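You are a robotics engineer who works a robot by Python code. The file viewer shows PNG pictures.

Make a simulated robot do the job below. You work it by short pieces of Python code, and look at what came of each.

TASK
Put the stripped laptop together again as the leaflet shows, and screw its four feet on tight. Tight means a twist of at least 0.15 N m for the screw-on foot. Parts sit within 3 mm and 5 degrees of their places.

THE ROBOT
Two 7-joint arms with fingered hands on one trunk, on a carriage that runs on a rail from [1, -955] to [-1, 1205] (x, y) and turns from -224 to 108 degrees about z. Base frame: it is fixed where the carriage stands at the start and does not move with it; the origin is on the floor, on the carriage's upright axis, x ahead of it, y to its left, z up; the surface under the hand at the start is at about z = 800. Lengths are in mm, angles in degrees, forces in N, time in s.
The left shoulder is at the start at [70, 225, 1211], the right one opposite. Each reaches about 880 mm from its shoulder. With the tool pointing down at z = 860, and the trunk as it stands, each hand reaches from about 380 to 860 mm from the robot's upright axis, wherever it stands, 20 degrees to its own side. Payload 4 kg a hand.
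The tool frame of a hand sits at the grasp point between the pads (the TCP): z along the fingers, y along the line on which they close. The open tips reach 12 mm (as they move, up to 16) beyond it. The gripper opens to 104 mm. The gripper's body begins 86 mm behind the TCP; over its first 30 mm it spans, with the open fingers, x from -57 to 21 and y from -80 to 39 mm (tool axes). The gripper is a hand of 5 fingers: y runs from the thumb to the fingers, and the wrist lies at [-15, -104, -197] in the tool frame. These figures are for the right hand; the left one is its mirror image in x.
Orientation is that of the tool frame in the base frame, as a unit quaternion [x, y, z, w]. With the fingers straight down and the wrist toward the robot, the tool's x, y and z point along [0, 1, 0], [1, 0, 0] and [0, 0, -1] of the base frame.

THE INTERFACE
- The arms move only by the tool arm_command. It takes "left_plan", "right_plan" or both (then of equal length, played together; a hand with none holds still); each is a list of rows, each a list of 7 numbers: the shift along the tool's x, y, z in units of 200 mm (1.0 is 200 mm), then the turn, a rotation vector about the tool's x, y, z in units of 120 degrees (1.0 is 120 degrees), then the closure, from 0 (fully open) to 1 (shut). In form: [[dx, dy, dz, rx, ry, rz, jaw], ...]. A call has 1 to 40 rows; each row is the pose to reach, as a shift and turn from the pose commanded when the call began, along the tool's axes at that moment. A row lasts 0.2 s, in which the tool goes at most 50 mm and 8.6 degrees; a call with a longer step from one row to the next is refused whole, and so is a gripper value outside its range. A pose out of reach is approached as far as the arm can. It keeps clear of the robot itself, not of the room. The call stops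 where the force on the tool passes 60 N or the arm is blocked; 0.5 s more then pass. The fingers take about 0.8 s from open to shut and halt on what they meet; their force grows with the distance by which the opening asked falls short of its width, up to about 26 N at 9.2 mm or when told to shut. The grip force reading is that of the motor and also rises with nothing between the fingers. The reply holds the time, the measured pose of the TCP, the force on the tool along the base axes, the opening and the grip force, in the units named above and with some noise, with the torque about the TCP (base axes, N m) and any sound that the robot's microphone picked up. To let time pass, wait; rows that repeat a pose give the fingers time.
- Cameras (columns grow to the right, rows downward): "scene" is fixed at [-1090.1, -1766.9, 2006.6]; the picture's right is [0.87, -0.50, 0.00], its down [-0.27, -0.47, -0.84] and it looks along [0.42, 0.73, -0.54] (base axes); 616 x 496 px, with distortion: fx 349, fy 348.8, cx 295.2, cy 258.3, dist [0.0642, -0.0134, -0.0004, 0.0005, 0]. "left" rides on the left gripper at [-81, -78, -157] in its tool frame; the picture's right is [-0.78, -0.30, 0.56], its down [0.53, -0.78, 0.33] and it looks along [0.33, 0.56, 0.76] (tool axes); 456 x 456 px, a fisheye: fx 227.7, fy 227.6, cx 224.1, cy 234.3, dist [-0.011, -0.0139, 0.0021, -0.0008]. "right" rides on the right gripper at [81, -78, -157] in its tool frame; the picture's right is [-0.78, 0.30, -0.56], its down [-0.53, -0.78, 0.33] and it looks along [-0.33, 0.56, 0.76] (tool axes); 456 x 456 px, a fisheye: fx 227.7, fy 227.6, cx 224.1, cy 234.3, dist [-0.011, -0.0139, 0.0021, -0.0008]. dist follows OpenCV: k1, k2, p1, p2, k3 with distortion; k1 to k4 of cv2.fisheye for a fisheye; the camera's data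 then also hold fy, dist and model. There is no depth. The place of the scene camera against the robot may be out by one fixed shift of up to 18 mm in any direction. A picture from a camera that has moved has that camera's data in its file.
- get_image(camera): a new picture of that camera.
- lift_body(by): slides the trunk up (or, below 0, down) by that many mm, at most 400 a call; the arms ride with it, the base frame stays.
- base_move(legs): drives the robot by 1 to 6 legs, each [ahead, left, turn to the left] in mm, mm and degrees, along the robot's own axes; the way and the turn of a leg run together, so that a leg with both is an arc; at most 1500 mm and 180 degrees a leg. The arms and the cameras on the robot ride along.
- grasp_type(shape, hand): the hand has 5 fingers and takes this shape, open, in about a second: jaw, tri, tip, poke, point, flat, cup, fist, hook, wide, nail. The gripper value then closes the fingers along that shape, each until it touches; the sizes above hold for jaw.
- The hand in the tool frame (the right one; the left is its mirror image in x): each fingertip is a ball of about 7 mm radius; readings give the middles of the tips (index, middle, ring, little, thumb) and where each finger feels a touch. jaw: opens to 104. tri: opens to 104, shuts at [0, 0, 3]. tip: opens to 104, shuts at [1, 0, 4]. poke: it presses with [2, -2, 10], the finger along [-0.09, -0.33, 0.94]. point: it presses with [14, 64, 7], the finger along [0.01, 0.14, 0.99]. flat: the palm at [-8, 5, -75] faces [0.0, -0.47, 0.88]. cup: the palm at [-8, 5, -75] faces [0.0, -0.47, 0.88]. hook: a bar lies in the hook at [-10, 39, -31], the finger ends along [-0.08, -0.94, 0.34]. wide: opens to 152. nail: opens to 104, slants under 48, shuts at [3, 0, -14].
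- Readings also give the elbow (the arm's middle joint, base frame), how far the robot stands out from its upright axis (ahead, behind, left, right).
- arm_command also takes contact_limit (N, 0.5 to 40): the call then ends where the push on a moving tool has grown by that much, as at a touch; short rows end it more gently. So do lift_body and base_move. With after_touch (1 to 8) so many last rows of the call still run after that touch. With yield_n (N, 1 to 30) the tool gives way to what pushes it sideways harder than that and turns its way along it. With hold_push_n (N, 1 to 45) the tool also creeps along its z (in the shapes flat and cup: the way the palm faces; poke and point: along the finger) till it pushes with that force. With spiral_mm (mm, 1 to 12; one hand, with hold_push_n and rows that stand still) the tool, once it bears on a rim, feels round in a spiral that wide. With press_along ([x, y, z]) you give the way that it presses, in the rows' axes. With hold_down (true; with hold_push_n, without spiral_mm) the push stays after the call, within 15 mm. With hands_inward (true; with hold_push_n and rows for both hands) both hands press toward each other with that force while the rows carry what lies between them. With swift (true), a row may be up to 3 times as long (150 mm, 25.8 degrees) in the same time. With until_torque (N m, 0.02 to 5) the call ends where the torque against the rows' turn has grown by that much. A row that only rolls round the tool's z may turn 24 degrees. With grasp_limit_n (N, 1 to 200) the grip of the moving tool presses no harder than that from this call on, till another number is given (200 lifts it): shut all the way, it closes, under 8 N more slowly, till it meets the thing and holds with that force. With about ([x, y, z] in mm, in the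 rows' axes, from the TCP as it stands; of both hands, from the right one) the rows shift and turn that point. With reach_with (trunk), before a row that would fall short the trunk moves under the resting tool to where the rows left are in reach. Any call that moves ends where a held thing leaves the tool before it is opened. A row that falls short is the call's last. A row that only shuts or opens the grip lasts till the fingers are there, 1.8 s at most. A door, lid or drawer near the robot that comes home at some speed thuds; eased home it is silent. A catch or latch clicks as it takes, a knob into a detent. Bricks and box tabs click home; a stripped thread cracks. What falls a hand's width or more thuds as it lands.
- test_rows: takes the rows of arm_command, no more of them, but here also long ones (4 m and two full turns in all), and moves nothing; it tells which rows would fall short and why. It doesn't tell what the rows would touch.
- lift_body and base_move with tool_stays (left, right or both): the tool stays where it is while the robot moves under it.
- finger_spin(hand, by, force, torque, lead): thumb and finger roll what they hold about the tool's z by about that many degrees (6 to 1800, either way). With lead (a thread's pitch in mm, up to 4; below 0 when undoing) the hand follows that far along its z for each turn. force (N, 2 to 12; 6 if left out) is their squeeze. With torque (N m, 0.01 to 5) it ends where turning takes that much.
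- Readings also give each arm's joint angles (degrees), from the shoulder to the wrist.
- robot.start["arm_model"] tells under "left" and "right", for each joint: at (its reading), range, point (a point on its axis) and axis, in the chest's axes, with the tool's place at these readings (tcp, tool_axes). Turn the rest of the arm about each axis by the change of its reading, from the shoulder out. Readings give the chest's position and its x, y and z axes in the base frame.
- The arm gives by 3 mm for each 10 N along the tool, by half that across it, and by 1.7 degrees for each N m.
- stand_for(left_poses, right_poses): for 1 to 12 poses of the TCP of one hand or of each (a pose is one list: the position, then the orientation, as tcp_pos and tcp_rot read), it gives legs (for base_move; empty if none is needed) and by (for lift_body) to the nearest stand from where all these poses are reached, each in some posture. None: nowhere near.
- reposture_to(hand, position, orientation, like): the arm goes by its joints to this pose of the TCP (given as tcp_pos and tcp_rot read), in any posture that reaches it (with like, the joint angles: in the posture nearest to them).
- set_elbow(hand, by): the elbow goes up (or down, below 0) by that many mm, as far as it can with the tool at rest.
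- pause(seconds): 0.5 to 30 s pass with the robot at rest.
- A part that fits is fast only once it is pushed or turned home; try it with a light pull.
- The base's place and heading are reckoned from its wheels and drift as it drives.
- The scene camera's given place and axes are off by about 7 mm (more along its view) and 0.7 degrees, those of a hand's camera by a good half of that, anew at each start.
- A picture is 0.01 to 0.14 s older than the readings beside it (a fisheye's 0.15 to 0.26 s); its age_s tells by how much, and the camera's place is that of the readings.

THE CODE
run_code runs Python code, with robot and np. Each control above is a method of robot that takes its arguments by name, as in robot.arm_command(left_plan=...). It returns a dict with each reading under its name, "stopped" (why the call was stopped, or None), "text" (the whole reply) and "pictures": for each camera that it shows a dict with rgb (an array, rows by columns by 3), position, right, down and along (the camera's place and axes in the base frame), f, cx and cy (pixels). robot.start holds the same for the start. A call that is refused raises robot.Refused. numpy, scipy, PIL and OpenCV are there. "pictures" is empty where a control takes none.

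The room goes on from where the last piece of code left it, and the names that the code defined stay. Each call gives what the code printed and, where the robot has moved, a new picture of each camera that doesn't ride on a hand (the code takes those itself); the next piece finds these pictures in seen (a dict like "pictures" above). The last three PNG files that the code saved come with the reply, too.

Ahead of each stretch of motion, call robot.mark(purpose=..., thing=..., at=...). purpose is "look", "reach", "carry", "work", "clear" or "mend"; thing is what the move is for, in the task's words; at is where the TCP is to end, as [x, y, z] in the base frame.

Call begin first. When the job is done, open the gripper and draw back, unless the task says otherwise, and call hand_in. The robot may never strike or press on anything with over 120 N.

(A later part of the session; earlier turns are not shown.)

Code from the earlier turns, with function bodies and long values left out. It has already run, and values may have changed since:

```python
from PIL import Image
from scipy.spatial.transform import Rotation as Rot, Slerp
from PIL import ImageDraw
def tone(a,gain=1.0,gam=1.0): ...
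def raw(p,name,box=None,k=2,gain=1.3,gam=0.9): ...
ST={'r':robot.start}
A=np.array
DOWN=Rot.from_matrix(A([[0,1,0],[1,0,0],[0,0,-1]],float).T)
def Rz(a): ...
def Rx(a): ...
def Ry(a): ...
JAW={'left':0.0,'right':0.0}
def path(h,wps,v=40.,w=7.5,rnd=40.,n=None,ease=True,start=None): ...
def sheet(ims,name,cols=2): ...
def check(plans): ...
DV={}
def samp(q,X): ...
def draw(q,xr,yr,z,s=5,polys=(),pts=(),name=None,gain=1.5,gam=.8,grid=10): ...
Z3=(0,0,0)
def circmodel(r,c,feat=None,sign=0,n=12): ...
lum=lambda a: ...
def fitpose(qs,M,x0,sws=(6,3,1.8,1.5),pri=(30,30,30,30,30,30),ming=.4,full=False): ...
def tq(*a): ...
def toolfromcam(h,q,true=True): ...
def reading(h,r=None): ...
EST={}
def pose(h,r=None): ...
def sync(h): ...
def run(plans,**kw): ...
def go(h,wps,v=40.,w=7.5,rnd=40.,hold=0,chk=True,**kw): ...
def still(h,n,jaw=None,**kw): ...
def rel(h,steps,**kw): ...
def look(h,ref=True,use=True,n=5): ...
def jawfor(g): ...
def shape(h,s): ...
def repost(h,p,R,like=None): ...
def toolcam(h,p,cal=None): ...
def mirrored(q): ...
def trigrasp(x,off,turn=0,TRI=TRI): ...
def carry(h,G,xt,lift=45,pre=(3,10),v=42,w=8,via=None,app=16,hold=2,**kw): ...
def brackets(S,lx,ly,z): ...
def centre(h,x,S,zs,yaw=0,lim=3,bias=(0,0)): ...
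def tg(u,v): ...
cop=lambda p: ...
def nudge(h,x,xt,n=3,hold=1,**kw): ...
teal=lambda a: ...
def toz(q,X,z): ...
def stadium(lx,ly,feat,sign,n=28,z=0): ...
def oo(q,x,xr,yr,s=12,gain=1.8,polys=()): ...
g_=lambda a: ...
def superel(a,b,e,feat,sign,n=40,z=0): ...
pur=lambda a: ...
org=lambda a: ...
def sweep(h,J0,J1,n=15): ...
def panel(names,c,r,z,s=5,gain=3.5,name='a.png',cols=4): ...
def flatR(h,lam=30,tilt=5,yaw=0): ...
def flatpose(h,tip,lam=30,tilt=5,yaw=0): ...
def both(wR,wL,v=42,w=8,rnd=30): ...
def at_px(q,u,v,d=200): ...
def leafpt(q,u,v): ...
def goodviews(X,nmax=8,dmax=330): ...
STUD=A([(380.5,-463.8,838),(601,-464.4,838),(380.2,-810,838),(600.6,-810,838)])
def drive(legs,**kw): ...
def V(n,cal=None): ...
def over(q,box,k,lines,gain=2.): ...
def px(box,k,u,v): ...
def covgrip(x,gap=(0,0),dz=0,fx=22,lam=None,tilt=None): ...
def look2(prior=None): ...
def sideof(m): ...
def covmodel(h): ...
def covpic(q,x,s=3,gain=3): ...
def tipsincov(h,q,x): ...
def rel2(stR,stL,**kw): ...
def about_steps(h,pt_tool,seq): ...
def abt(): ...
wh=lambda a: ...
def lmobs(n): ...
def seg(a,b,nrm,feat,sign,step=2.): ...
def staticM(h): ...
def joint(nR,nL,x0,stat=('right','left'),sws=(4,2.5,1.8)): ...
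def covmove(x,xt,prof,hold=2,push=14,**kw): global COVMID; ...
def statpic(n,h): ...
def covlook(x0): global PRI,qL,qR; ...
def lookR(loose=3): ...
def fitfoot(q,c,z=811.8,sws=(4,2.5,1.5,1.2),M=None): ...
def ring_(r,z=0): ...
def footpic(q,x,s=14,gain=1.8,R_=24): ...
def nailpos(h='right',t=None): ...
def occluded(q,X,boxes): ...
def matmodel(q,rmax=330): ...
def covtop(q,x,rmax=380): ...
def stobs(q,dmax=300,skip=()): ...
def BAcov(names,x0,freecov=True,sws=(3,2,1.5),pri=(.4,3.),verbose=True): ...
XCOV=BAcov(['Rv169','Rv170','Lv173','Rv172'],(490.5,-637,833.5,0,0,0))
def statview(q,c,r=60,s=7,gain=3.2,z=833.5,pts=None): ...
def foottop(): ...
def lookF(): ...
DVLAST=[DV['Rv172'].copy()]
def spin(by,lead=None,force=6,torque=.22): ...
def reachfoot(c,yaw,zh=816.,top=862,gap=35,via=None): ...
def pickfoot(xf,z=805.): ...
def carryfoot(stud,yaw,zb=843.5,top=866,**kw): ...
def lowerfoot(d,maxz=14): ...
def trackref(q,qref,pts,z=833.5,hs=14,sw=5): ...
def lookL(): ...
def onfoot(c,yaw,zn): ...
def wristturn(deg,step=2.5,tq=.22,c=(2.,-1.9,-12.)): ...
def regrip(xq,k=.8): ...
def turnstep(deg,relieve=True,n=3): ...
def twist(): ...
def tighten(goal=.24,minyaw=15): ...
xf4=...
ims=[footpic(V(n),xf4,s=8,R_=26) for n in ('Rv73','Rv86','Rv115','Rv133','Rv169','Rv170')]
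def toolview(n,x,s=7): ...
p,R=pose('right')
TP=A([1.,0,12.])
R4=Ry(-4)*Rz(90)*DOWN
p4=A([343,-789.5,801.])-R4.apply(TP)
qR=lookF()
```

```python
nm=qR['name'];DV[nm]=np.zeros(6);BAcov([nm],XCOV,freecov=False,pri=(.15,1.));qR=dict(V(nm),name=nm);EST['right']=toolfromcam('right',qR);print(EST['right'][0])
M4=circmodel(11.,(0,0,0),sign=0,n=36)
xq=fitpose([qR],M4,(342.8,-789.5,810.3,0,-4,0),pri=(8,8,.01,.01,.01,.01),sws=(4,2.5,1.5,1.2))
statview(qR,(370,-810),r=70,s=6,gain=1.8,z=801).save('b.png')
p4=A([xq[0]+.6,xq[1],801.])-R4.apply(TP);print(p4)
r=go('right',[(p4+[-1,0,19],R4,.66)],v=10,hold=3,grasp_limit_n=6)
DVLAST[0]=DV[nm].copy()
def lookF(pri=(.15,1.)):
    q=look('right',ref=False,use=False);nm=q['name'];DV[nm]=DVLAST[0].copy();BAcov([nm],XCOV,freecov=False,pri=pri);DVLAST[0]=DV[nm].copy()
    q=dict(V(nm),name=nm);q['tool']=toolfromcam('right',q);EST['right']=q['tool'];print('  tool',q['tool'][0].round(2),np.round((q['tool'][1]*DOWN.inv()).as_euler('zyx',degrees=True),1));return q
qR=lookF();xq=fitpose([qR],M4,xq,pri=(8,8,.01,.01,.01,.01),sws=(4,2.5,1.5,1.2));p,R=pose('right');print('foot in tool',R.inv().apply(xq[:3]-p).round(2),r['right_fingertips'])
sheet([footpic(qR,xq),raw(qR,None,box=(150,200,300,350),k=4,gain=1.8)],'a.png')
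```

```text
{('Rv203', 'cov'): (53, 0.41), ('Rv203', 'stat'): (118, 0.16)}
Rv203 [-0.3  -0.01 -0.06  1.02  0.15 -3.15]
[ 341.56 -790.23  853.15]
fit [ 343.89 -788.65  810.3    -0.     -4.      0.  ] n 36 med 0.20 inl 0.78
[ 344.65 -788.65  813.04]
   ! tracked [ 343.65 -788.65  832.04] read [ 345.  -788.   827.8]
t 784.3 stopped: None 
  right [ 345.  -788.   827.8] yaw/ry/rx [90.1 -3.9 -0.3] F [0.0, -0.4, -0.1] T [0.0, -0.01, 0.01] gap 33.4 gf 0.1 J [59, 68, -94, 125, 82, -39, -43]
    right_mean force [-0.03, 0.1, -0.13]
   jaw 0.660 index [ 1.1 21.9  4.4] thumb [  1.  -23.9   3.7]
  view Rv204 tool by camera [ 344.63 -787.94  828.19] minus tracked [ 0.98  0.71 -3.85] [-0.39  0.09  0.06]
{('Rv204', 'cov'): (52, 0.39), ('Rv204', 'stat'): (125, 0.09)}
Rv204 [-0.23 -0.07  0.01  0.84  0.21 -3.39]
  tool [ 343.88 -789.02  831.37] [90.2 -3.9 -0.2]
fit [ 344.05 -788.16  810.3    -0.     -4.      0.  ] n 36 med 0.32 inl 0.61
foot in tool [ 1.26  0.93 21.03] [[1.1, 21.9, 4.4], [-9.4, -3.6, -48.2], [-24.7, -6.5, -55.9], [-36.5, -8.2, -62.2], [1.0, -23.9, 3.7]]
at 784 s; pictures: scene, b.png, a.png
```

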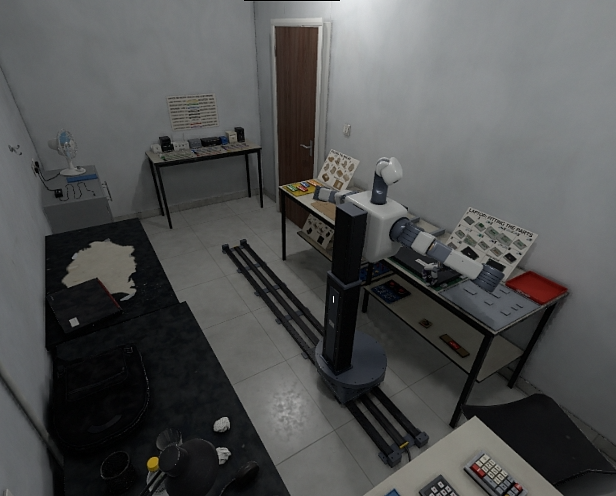

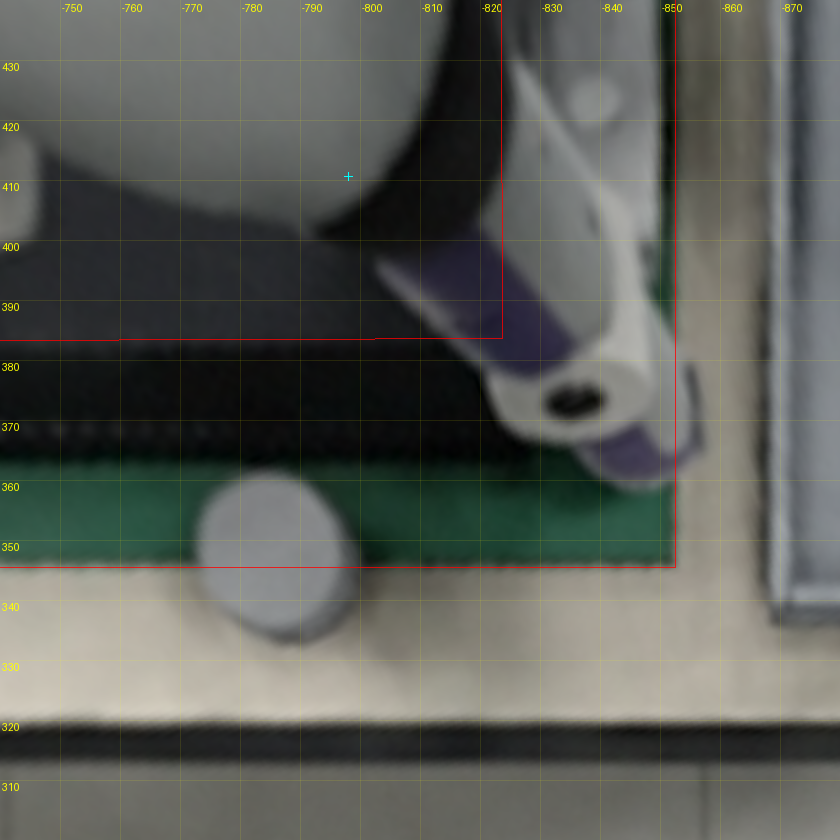

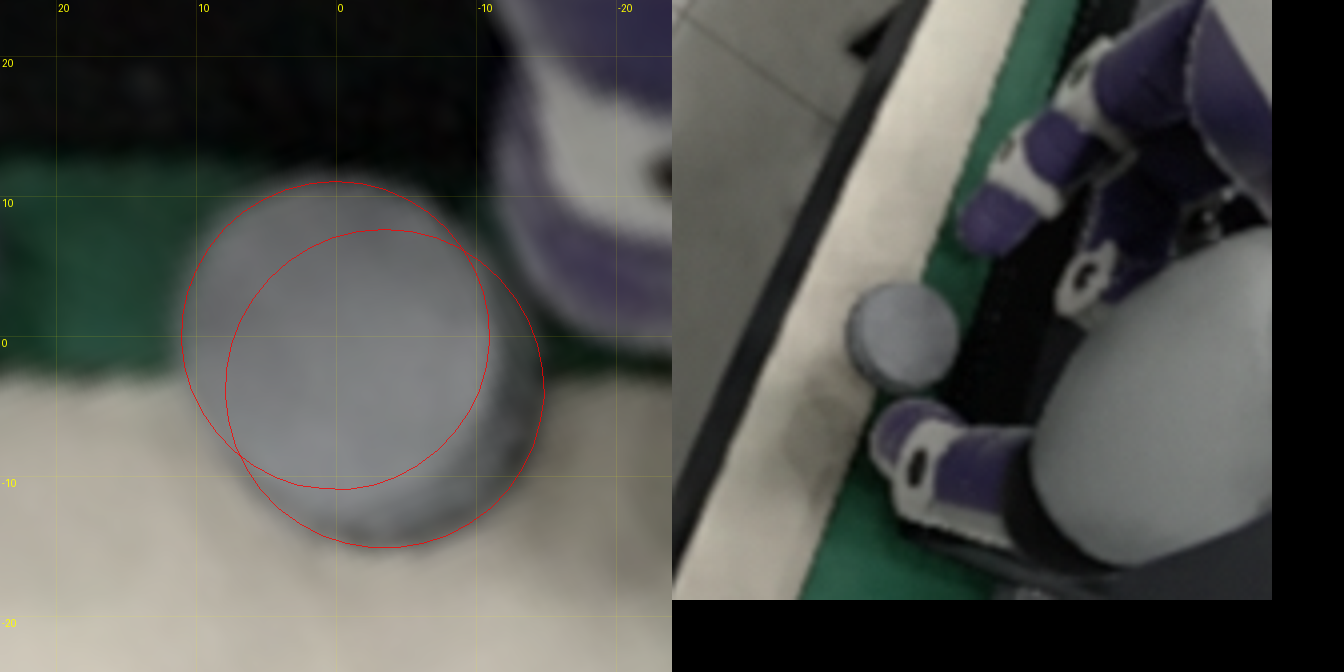

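```python
p,R=pose('right');d=R.apply([.9,.9,0]);d[2]=0;ax=R.apply([0,0,1.])
r0=reading('right')[0]
r=rel('right',[(d+ax*z,Z3,None) for z in (3,6,9,11,12.5,14,15.2,16.4,17.6,18.8)],contact_limit=2)
print('moved',(reading('right')[0]-r0).round(1))
qR=lookF();xq=fitpose([qR],M4,xq,pri=(8,8,.01,.01,.01,.01),sws=(3,2,1.2));p,R=pose('right');print('foot in tool',R.inv().apply(xq[:3]-p).round(2),r['right_fingertips'])
sheet([footpic(qR,xq),raw(qR,None,box=(150,200,300,350),k=4,gain=1.8)],'a.png')
```

```text
t 786.6 stopped: stopped in row 9 (right hand): the force on the tool changed by as much as was asked; the commanded pose now lies on the row's line, as far along as the tool got 
  right [ 344.2 -786.5  813.2] yaw/ry/rx [90.1 -3.9 -0.3] F [-0.6, -0.4, 0.4] T [0.0, -0.03, -0.04] gap 36.4 gf 0.1 J [57, 66, -94, 123, 81, -37, -43]
    right_touch [[-1.2, 26.2, 11.8], None, None, None, None]
   jaw 0.660 index [ 0.2 24.7  4.2] thumb [  0.5 -26.2   3.2]
moved [ -0.8   1.5 -14.6]
  view Rv205 tool by camera [ 343.68 -786.46  815.4 ] minus tracked [-0.26  0.02  1.1 ] [-0.02 -0.01  0.  ]
{('Rv205', 'cov'): (44, 0.34), ('Rv205', 'stat'): (126, 0.1)}
Rv205 [-0.21 -0.05 -0.07  0.18  0.17 -2.68]
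  tool [ 342.66 -787.42  817.6 ] [90.2 -3.9 -0.2]
fit [ 344.44 -787.48  810.3    -0.     -4.      0.  ] n 36 med 0.24 inl 0.72
foot in tool [-1.28 -0.04  7.4 ] [[0.2, 24.7, 4.2], [-8.8, -3.8, -46.9], [-25.0, -6.9, -54.8], [-35.7, -7.8, -61.5], [0.5, -26.2, 3.2]]
at 787 s; pictures: scene, a.png
```

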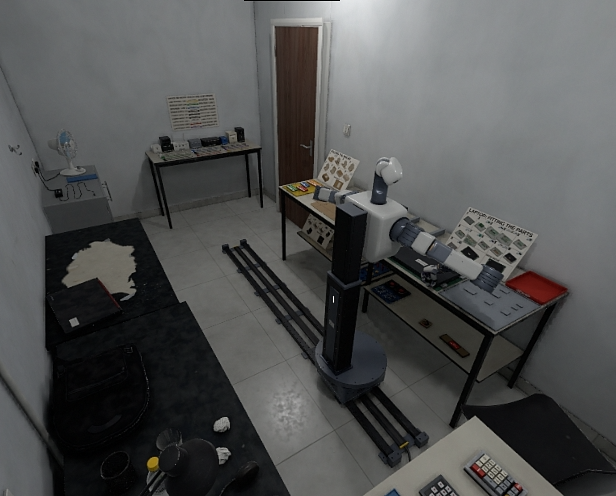

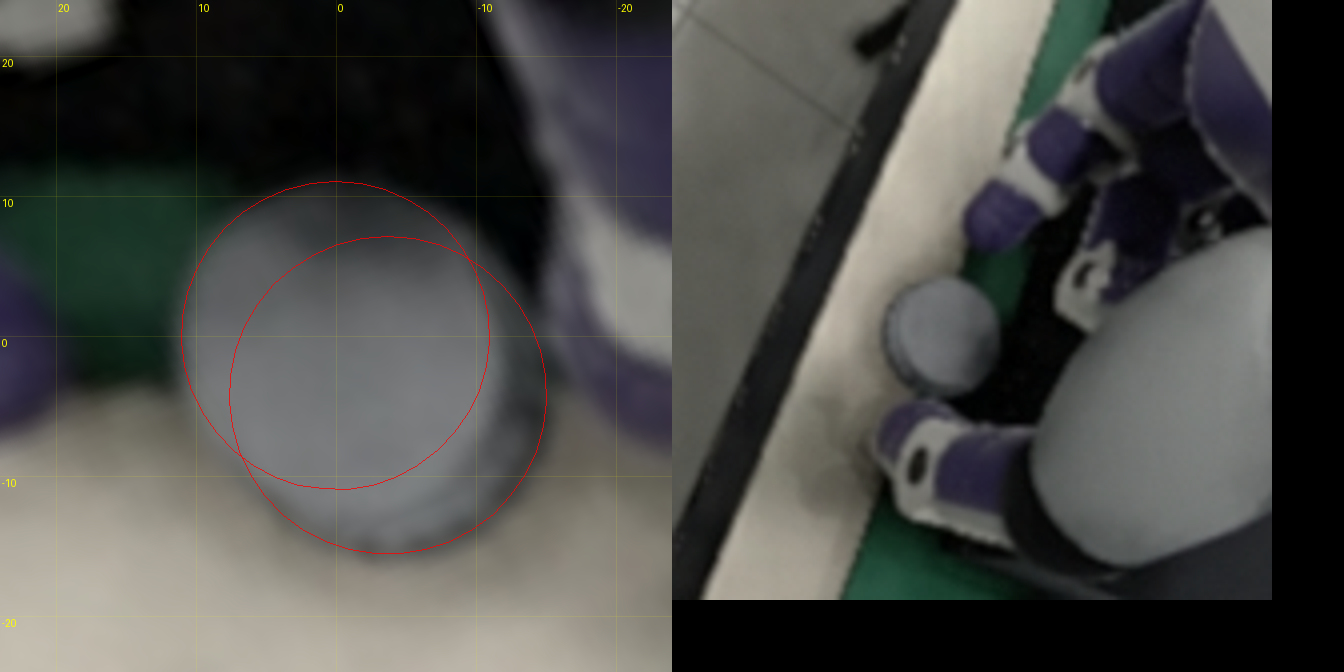

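```python
r=still('right',4,jaw=1.,grasp_limit_n=6,hold_push_n=1.5)
print(r['right_fingertips'])
qR=look('right',ref=False,use=False)
def footintool(q,z,M=None,x0=(1,-1),tilt=.01):
    p,R=toolfromcam('right',q);Ru=R*DOWN.inv();e=Ru.as_euler('zyx',degrees=True)
    x=fitpose([q],M or M4,(*(p+R.apply([*x0,z])),*e),pri=(8,8,.01,.01,tilt,tilt),sws=(3,2,1.2));print('foot in tool',R.inv().apply(x[:3]-p).round(2));return x
xq=footintool(qR,3.)
sheet([footpic(qR,xq),raw(qR,None,box=(170,235,255,320),k=8,gain=1.8)],'a.png')
```

```text
t 789.1 stopped: None 
  right [ 343.4 -788.1  813.9] yaw/ry/rx [90.1 -3.9 -0.3] F [0.0, -0.3, 1.3] T [0.0, -0.02, 0.01] gap 19.9 gf 5.8 J [57, 67, -94, 123, 81, -37, -43]
    right_mean force [0.37, -0.28, 1.71]
    right_touch [[0.8, 10.9, 5.0], None, None, None, [1.2, -11.7, 3.9]]
   jaw 1.000 index [ 1.  15.5  3.8] thumb [  0.4 -16.5   2.7]
[[1.0, 15.5, 3.8], [-8.3, -2.6, -59.3], [-25.2, -6.3, -65.6], [-37.6, -5.9, -69.6], [0.4, -16.5, 2.7]]
  view Rv206 tool by camera [ 343.51 -787.02  815.68] minus tracked [0.06 0.54 0.89] [-0.03 -0.01 -0.  ]
fit [ 340.51 -787.79  812.63   90.09   -3.92   -0.4 ] n 36 med 0.36 inl 0.78
foot in tool [ 3.2  -0.74  2.85]
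at 789 s; pictures: scene, a.png
```

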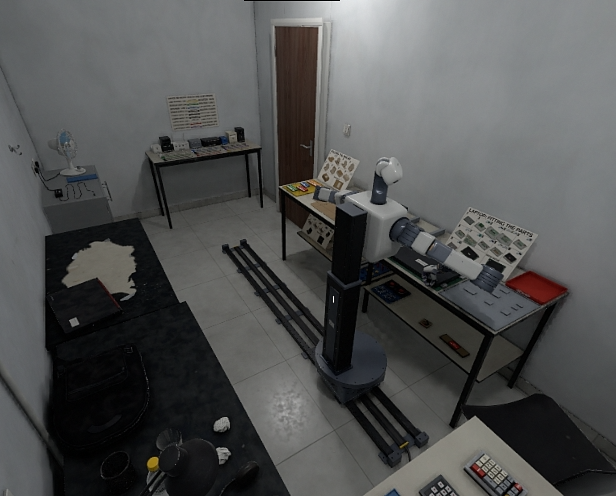

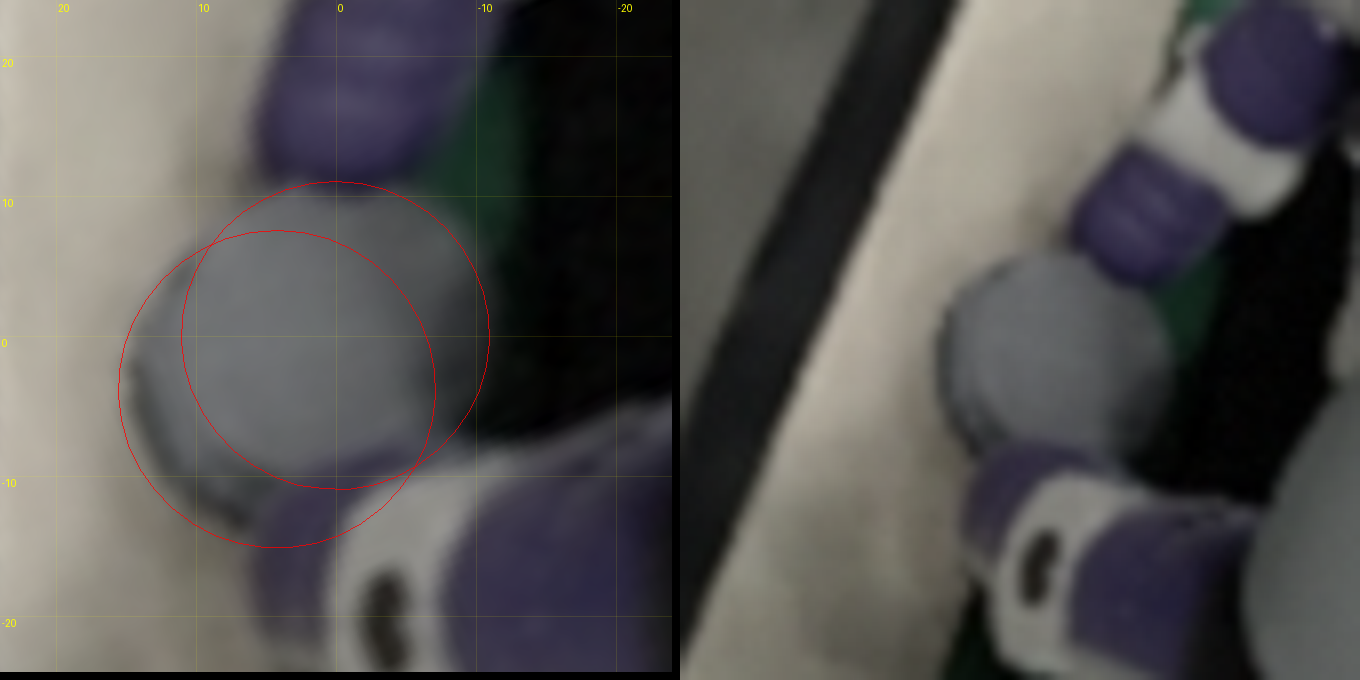

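```python
FT=A([2.9,-.7,3.])
p,R=pose('right');sync('right');p,R=pose('right');ax=R.apply([0,0,1.]);j=1.
RT=Rz(60)*Rx(1.0)*DOWN
pT=A([380.2,-810,844.5+8.8])-RT.apply(FT)
robot.mark(purpose='carry',thing='foot',at=[float(v) for v in pT+[0,0,-8]])
pl=[(p-ax*d,R,j) for d in (2,7,15,24)]
sl=Slerp([0,1],Rot.concatenate([R,RT]))
pl+=path('right',[(A([p[0]-2,p[1],862]),sl(.1)),(pT+[-6,3,9],sl(.85)),(pT,RT)],v=14,w=6,rnd=10,start=pl[-1]);pl+=[pl[-1]]*3
check({'right':pl});print(np.round([p_+R_.apply(FT+[0,0,8.8]) for p_,R_,_ in pl],0).tolist())
r=run({'right':pl})
DVLAST[0]=np.zeros(6);qR=lookF(pri=(.3,2.));print('foot top (grip model)',foottop().round(2))
xq=footintool(qR,3.5)
ims=[]
for q in (V('Rv169'),V('Rv170'),qR):
    im=draw(q,(335,440),(-860,-765),833.5,s=6.3,gain=2.6,pts=[STUD[2],(*STUD[2][:2],833.5)]);ImageDraw.Draw(im).text((40,20),str(q['position'].round()),fill='red');ims.append(im)
sheet(ims,'a.png',cols=3);sheet([footpic(qR,xq,gain=2.2),raw(qR,None,box=(170,235,255,320),k=8,gain=1.8)],'b.png')
```

```text
[[341.0, -788.0, 805.0], [341.0, -788.0, 810.0], [340.0, -788.0, 818.0], [340.0, -788.0, 827.0], [340.0, -788.0, 834.0], [340.0, -789.0, 845.0], [346.0, -792.0, 851.0], [355.0, -797.0, 852.0], [363.0, -801.0, 852.0], [372.0, -806.0, 853.0], [378.0, -809.0, 848.0], [380.0, -810.0, 845.0], [380.0, -810.0, 845.0], [380.0, -810.0, 845.0], [380.0, -810.0, 845.0]]
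t 792.1 stopped: None 
  right [ 383.1 -809.9  855.3] yaw/ry/rx [60.   0.7  0.4] F [-0.8, -0.2, -0.3] T [-0.03, -0.01, -0.05] gap 20.1 gf 3.5 J [57, 72, -87, 127, 67, -37, -4]
    right_mean force [0.02, -0.39, -0.1]
    right_touch [[0.6, 10.7, 5.1], None, None, None, [0.6, -12.2, 5.2]]
   jaw 1.000 index [ 0.  16.1  4.4] thumb [  1.1 -16.5   3.5]
  view Rv207 tool by camera [ 384.27 -809.66  854.24] minus tracked [ 1.17  1.21 -2.01] [-0.11  0.    0.05]
{('Rv207', 'lm'): (42, 0.1), ('Rv207', 'cov'): (126, 0.17), ('Rv207', 'stat'): (74, 0.19)}
Rv207 [ 0.07  0.41 -0.24  2.75 -0.16 -3.5 ]
  tool [ 383.4  -811.03  857.67] [60.   1.3  0.4]
foot top (grip model) [ 380.47 -810.16  854.74]
fit [ 380.58 -809.76  854.2    59.96    1.35    0.44] n 36 med 0.41 inl 0.64
foot in tool [ 2.99 -0.3   3.54]
at 792 s; pictures: scene, a.png, b.png
```

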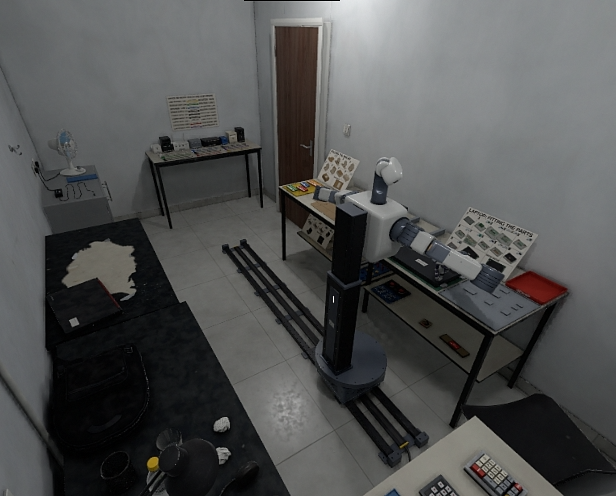

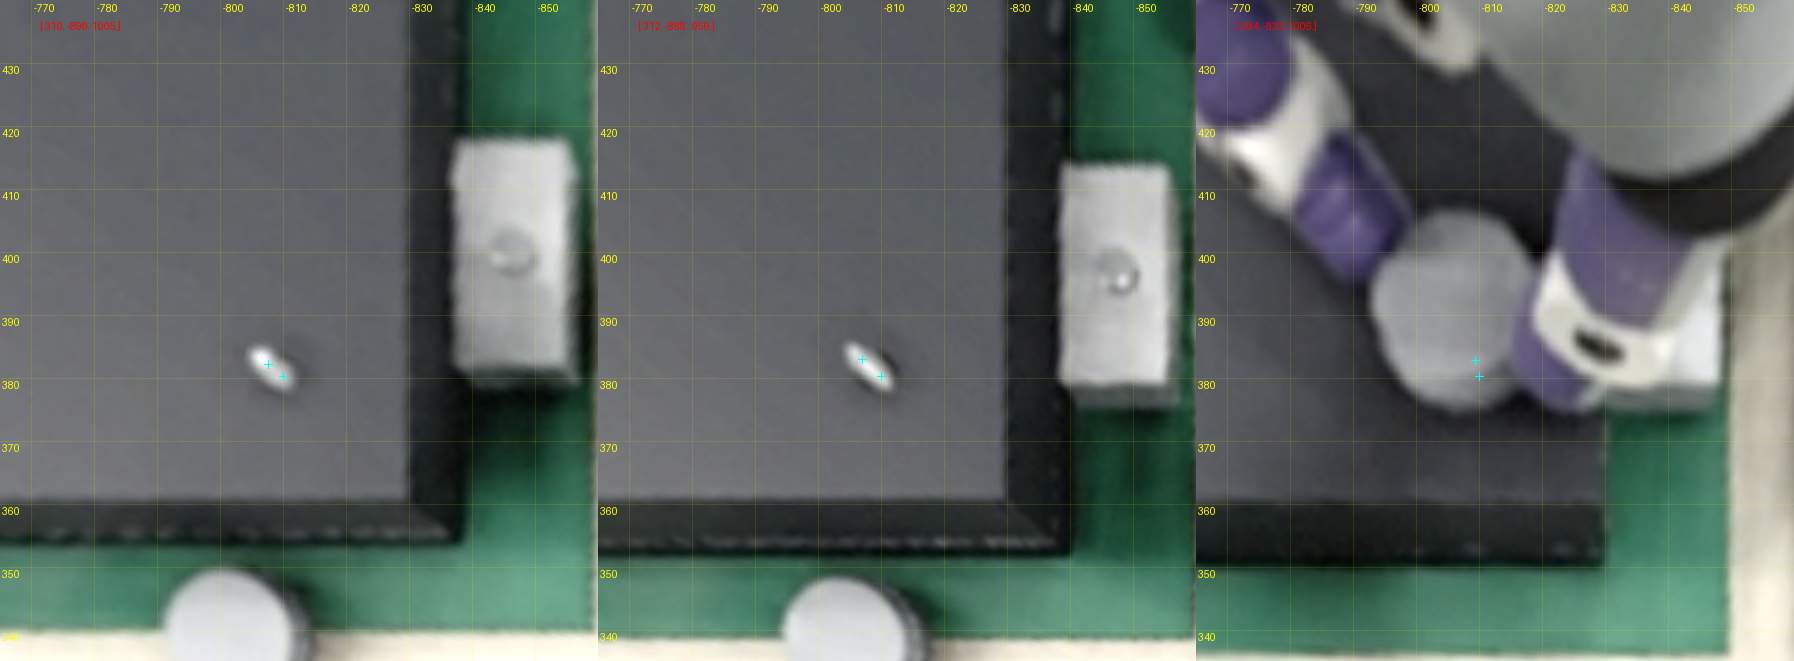

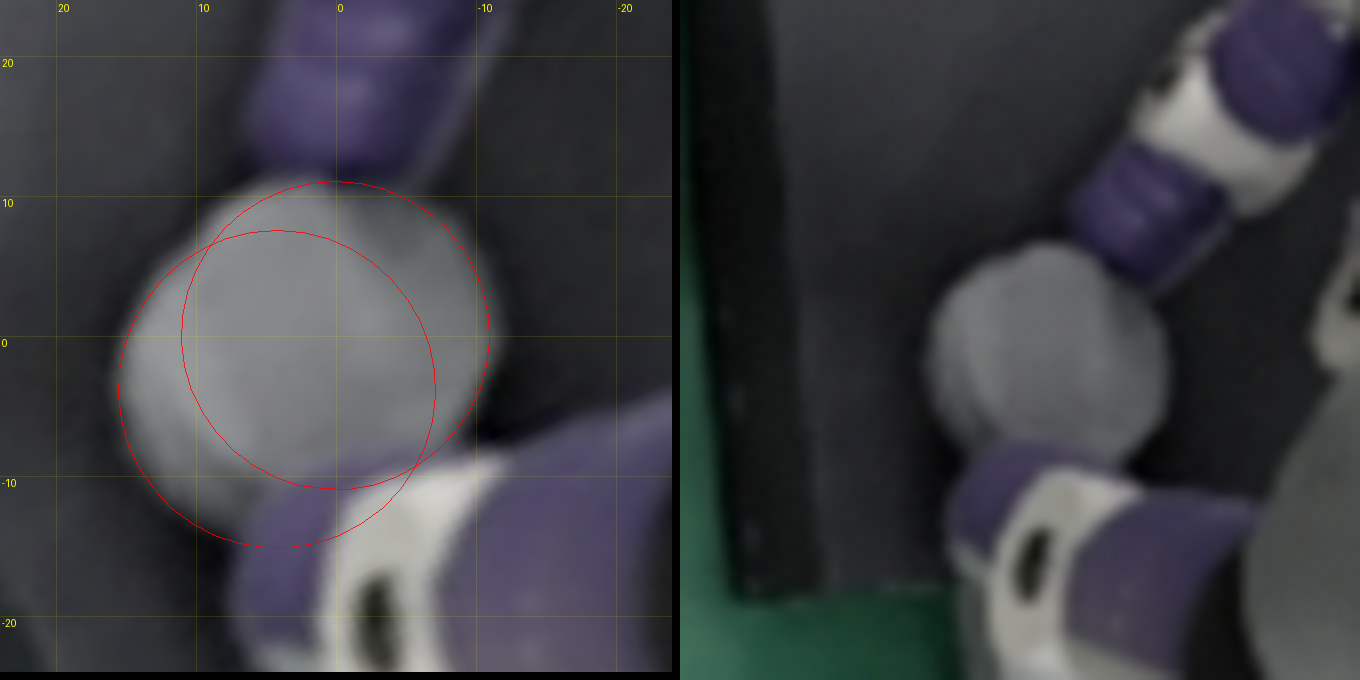

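```python
FT=A([3.,-.3,3.5])
r=lowerfoot((-.7,-.3),maxz=14)
r=still('right',4,hold_push_n=2.5)
qR=lookF(pri=(.3,2.));print('foot top (grip model)',foottop().round(2))
xq=footintool(qR,3.)
xx=np.r_[380,-810.1,845.3,0,0,0]
sheet([footpic(qR,xx,gain=2.2),draw(qR,(335,420),(-850,-765),833.5,s=7.9,gain=2.6)],'a.png')
```

```text
t 794.1 stopped: stopped in row 7 (right hand): the force on the tool changed by as much as was asked; the commanded pose now lies on the row's line, as far along as the tool got 
  right [ 382.6 -810.4  848.6] yaw/ry/rx [60.   0.7  0.4] F [-0.5, 0.2, 1.8] T [-0.04, 0.02, 0.01] gap 18.6 gf 4.5 J [56, 72, -88, 126, 67, -36, -4]
    right_touch [[1.0, 11.3, 4.9], None, None, None, [-0.1, -10.2, 4.9]]
   jaw 1.000 index [ 0.  16.1  4.4] thumb [  0.2 -17.2   2.7]
moved [-0.5 -0.5 -6.7]
t 795.1 stopped: None 
  right [ 382.8 -812.1  847.4] yaw/ry/rx [60.   0.7  0.4] F [1.3, 0.9, 2.1] T [0.03, 0.0, -0.02] gap 19.3 gf 6.0 J [56, 72, -88, 126, 67, -36, -4]
    right_mean force [0.96, 0.59, 2.22]
    right_touch [[0.9, 11.7, 5.3], None, None, None, [0.8, -10.8, 5.5]]
   jaw 1.000 index [ 0.  16.1  4.4] thumb [ -0.5 -16.7   1.5]
  view Rv208 tool by camera [ 381.23 -811.17  849.73] minus tracked [-0.79  0.46  1.16] [ 0.03  0.04 -0.02]
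{('Rv208', 'lm'): (42, 0.16), ('Rv208', 'cov'): (127, 0.18), ('Rv208', 'stat'): (75, 0.18)}
Rv208 [ 0.15  0.49 -0.04  3.37 -0.54 -1.05]
  tool [ 382.09 -811.72  851.64] [60.   1.3  0.4]
foot top (grip model) [ 379.26 -810.46  848.21]
fit [ 378.91 -809.46  848.67   60.      1.29    0.35] n 36 med 0.33 inl 0.72
foot in tool [3.82 0.38 3.06]
at 795 s; pictures: scene, a.png
```

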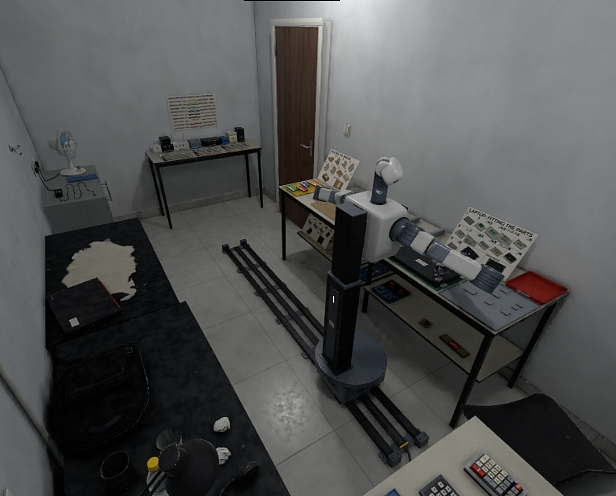

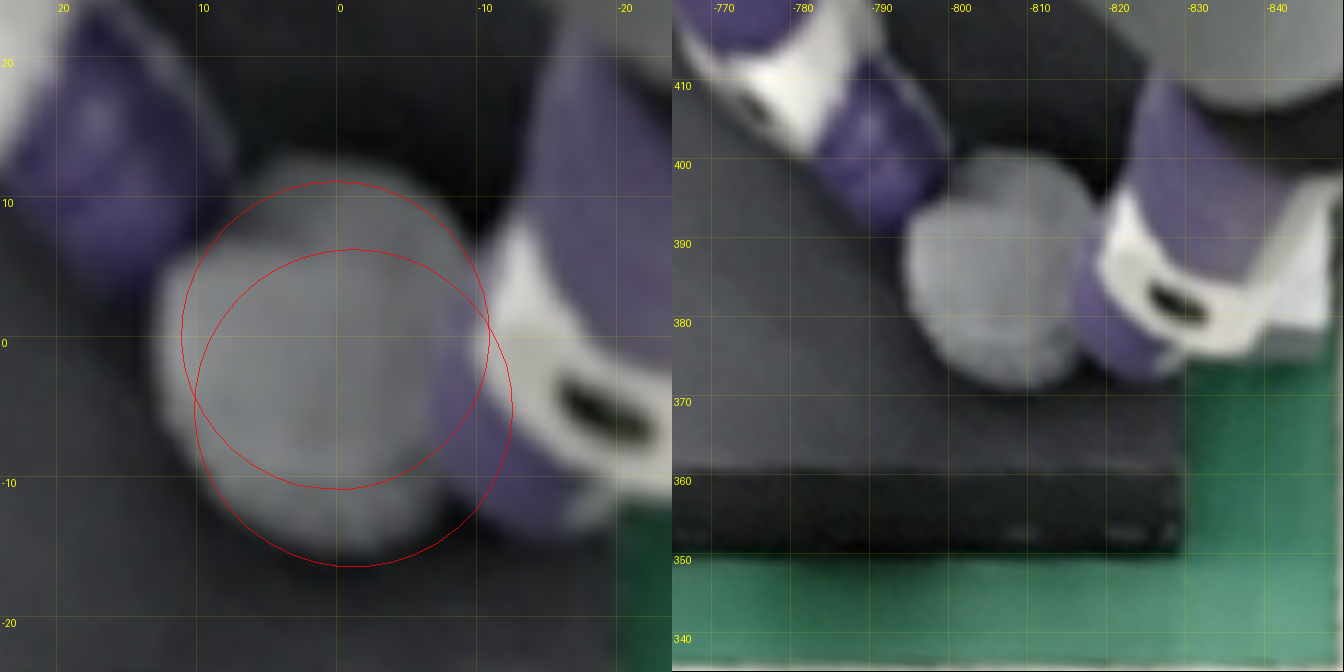

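```python
robot.mark(purpose='work',thing='foot',at=[float(v) for v in reading('right')[0]+[0,0,-3]])
r=spin(240,lead=2.,force=7,torque=None)
qR=lookF(pri=(.3,2.));xq=footintool(qR,2.,x0=(3.5,0))
sheet([footpic(qR,xx,gain=2.2),raw(qR,None,box=(170,235,255,320),k=8,gain=1.8)],'a.png')
```

```text
t 809.8 stopped: None ['fingers rolled: 246.0', 'strokes: 7']
  right [ 382.4 -811.3  846.4] yaw/ry/rx [60.   0.7  0.4] F [-0.6, 0.4, -0.2] T [-0.01, -0.01, -0.01] gap 25.8 gf 0.1 J [56, 72, -88, 126, 66, -36, -4]
[[7.8, 19.4, 4.0], [-8.0, -3.0, -51.3], [-25.3, -6.1, -57.8], [-37.2, -6.6, -64.8], [-6.7, -18.8, 2.6]]
  view Rv209 tool by camera [ 381.63 -811.64  846.02] minus tracked [-0.38 -0.17 -0.19] [-0.01  0.08  0.03]
{('Rv209', 'lm'): (42, 0.12), ('Rv209', 'cov'): (127, 0.17), ('Rv209', 'stat'): (75, 0.19)}
Rv209 [ 0.12  0.39 -0.13  3.33 -1.38 -2.79]
  tool [ 381.65 -811.86  849.67] [60.   1.3  0.3]
fit [ 379.19 -809.53  847.76   60.01    1.31    0.35] n 36 med 0.24 inl 0.86
foot in tool [3.25 0.8  1.99]
at 810 s; pictures: scene, a.png
```

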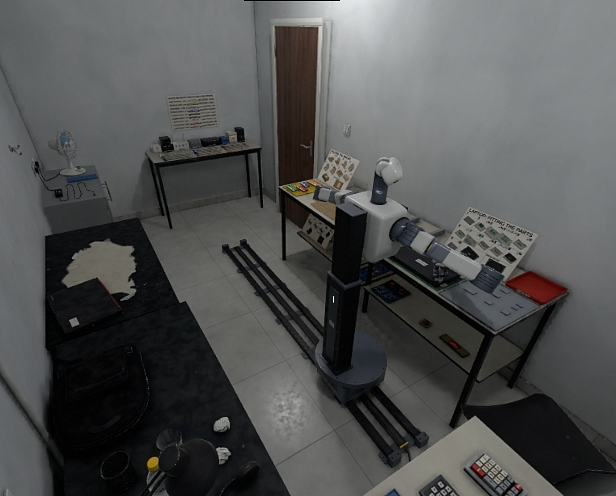

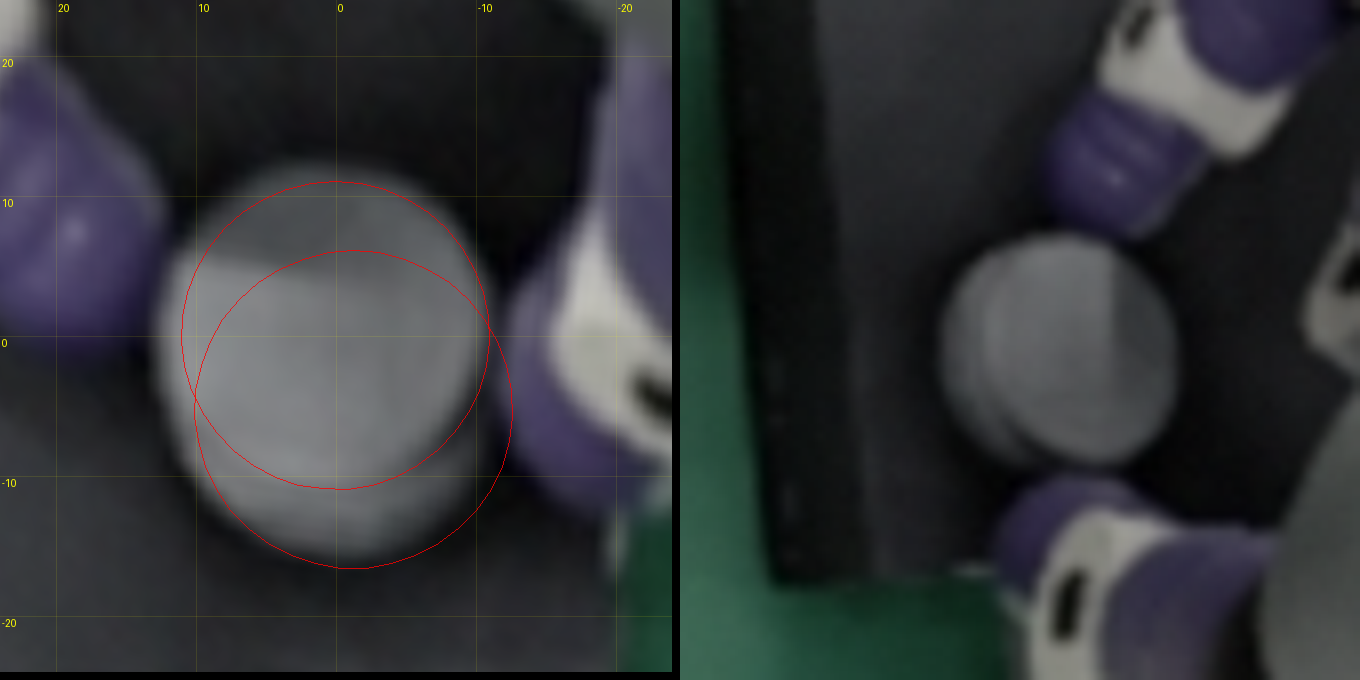

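```python
sync('right');p,R=pose('right');d=R.apply([1.8,.9,0]);d[2]=-.2
JAW['right']=1-26.5/102.
r=rel('right',[(d,Z3,None)])
r=spin(1100,lead=.35,force=8,torque=None)
print(r['text'][-200:])
qR=lookF(pri=(.3,2.));xq=footintool(qR,2.5,x0=(1,0))
xx=np.r_[380.3,-809.3,842.3,0,0,0]
sheet([footpic(qR,xx,gain=2.2),raw(qR,None,box=(170,235,255,320),k=8,gain=1.8)],'a.png')
```

```text
t 810.4 stopped: None 
  right [ 379.2 -809.4  847.2] yaw/ry/rx [60.   0.8  0.5] F [0.7, -0.8, -0.6] T [0.03, 0.03, 0.0] gap 25.7 gf 0.0 J [56, 71, -88, 126, 66, -36, -4]
   jaw 0.740 index [ 0.5 20.2  3.7] thumb [ -0.3 -21.7   2.2]
t 871.8 stopped: None ['fingers rolled: 1101.0', 'strokes: 30']
  right [ 379.  -809.5  846.9] yaw/ry/rx [60.   0.7  0.4] F [-0.3, -0.2, -0.4] T [0.0, -0.04, -0.01] gap 26.0 gf 0.0 J [56, 72, -88, 126, 66, -36, -4]
    right_mean force [0.19, 0.52, 0.52]
[[6.7, 19.6, 4.2], [-9.3, -4.5, -50.5], [-25.1, -5.9, -58.1], [-35.9, -6.4, -65.5], [-6.2, -19.9, 2.6]]
6, -0.8]
stands out: [531.0, 228.0, 2040.0, 608.0]
chest position: [1.3, -614.3, 1218.3]
chest axes: [[0.9999, -0.0115, 0.0], [0.0115, 0.9999, 0.0], [0.0, 0.0, 1.0]]
fingers rolled: 1101.0
strokes: 30
  view Rv210 tool by camera [ 380.74 -810.2   845.34] minus tracked [ 0.87 -0.35 -0.78] [ 0.03  0.09 -0.  ]
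{('Rv210', 'lm'): (40, 0.17), ('Rv210', 'cov'): (127, 0.2), ('Rv210', 'stat'): (75, 0.18)}
Rv210 [ 0.15  0.41 -0.03  2.97 -1.96 -3.2 ]
  tool [ 380.18 -810.1   849.3 ] [60.   1.3  0.4]
fit [ 378.46 -809.74  846.83   60.      1.32    0.36] n 36 med 0.16 inl 0.97
foot in tool [ 1.62 -0.54  2.52]
at 872 s; pictures: scene, a.png
```

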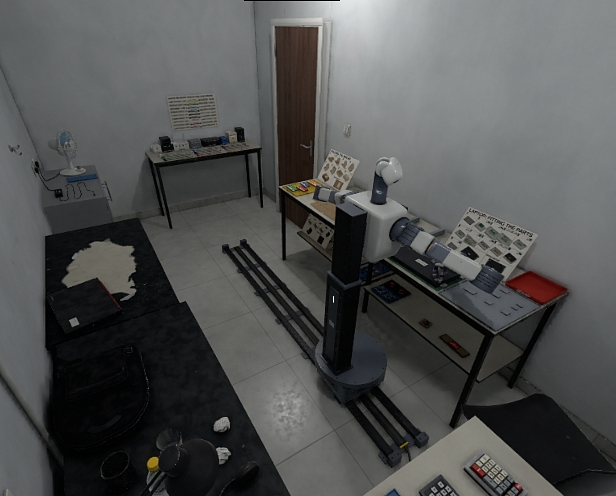

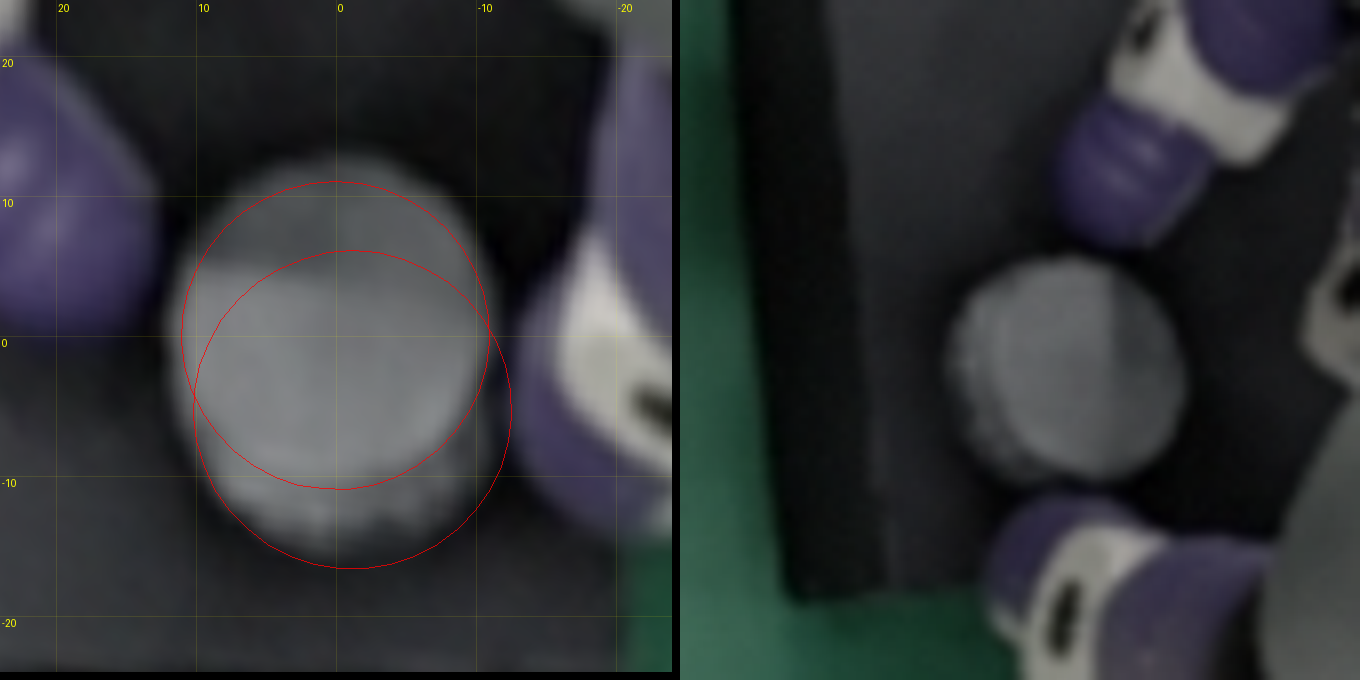

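```python
ims=[]
for n in ('Rv208','Rv209','Rv210'):
    q=V(n);x=fitpose([q],M4,(380.5,-809.3,843,0,0,0),pri=(8,8,.01,.01,.01,.01),sws=(3,2,1.2))
    Mx_=seg((360.5,-826,833.5),(360.5,-790,833.5),(-1,0,0),lum,1,1.5)+seg((362,-830,833.5),(371,-830,833.5),(0,-1,0),lambda a:a[...,1]-a[...,0],-1,1.)
    c=fitpose([q],Mx_,np.zeros(6),pri=(3,3,.001,.0001,.0001,.0001),sws=(2.5,1.5),ming=.2)
    S_=A([360.5+19.5+c[0],-810+c[1]]);cam=q['position'];k=(S_[0]-cam[0])/(x[0]-cam[0]);print(n,'stud',S_.round(2),'top z',(cam[2]+(843-cam[2])*k).round(2))
    ims.append(draw(q,(345,410),(-840,-785),833.5,s=10,gain=2.8))
sheet(ims,'a.png',cols=3)
```

```text
fit [ 382.32 -808.75  843.     -0.     -0.     -0.  ] n 36 med 0.34 inl 0.67
fit [-0.21 -0.12 -0.   -0.   -0.    0.  ] n 35 med 0.13 inl 0.94
Rv208 stud [ 379.79 -810.12] top z 847.0
fit [ 382.13 -808.83  843.     -0.     -0.      0.  ] n 36 med 0.28 inl 0.81
fit [-0.08 -0.17 -0.   -0.   -0.    0.  ] n 35 med 0.16 inl 0.86
Rv209 stud [ 379.92 -810.17] top z 846.44
fit [ 380.8  -809.12  843.      0.     -0.      0.  ] n 36 med 0.29 inl 0.92
fit [-0.21 -0.08 -0.   -0.   -0.    0.  ] n 35 med 0.22 inl 0.86
Rv210 stud [ 379.79 -810.08] top z 844.57
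at 872 s; pictures: a.png
```

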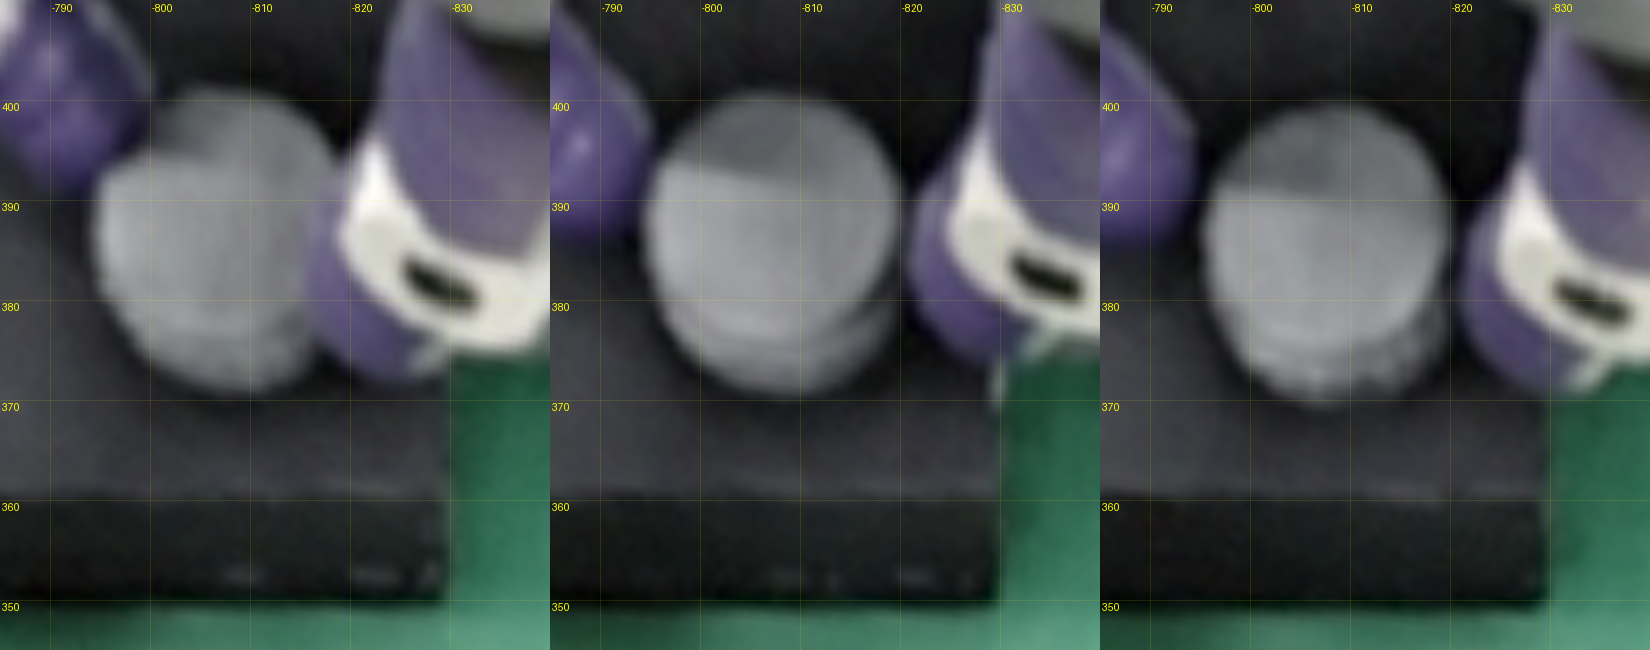

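```python
sync('right');JAW['right']=1-26.5/102.
r=rel('right',[((0,0,-z),Z3,None) for z in (1,1.8,2.6,3.4)],contact_limit=1.8)
r=rel('right',[((0,0,.2),Z3,1.)]*2,grasp_limit_n=14)
tc=r['right_touch'];c=(A(tc[0])+A(tc[4]))/2;print(c)
r=wristturn(20,step=2.5,tq=.2,c=c);print(twist())
```

```text
t 873.1 stopped: stopped in row 4 (right hand): the force on the tool changed by as much as was asked; the commanded pose now lies on the row's line, as far along as the tool got 
  right [ 380.6 -809.3  845.2] yaw/ry/rx [60.   0.7  0.4] F [-0.9, -0.2, 0.6] T [0.0, 0.05, 0.01] gap 27.7 gf 0.1 J [56, 71, -88, 126, 66, -36, -4]
   jaw 0.740 index [ 0.5 19.6  3.7] thumb [  0.  -22.    3.2]
   ! tracked [ 380.37 -808.98  845.81] read [ 381.1 -806.7  848.7]
t 874.5 stopped: None 
  right [ 381.1 -806.7  848.7] yaw/ry/rx [60.2  0.5  0.6] F [0.8, 1.6, 11.1] T [0.05, 0.0, 0.01] gap 11.9 gf 11.5 J [56, 71, -88, 126, 66, -36, -3]
    right_touch [[-1.4, 9.5, 8.5], None, None, None, [-3.7, -13.4, 8.5]]
   jaw 1.000 index [1.3 9.1 3.4] thumb [  0.9 -12.    1.5]
[-2.55 -1.95  8.5 ]
t 876.5 stopped: None 
  right [ 382.1 -806.8  849.4] yaw/ry/rx [40.1  0.3  0.5] F [1.5, 1.3, 9.9] T [0.05, -0.08, 0.07] gap 9.0 gf 14.4 J [47, 71, -81, 132, 38, -43, 34]
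    right_touch [[1.5, 7.8, 9.8], None, None, None, [-0.9, -14.0, 10.2]]
   jaw 1.000 index [6.5 7.9 3.5] thumb [ -1.8 -12.    2.7]
0.07087669704364093
at 876 s; pictures: scene
```

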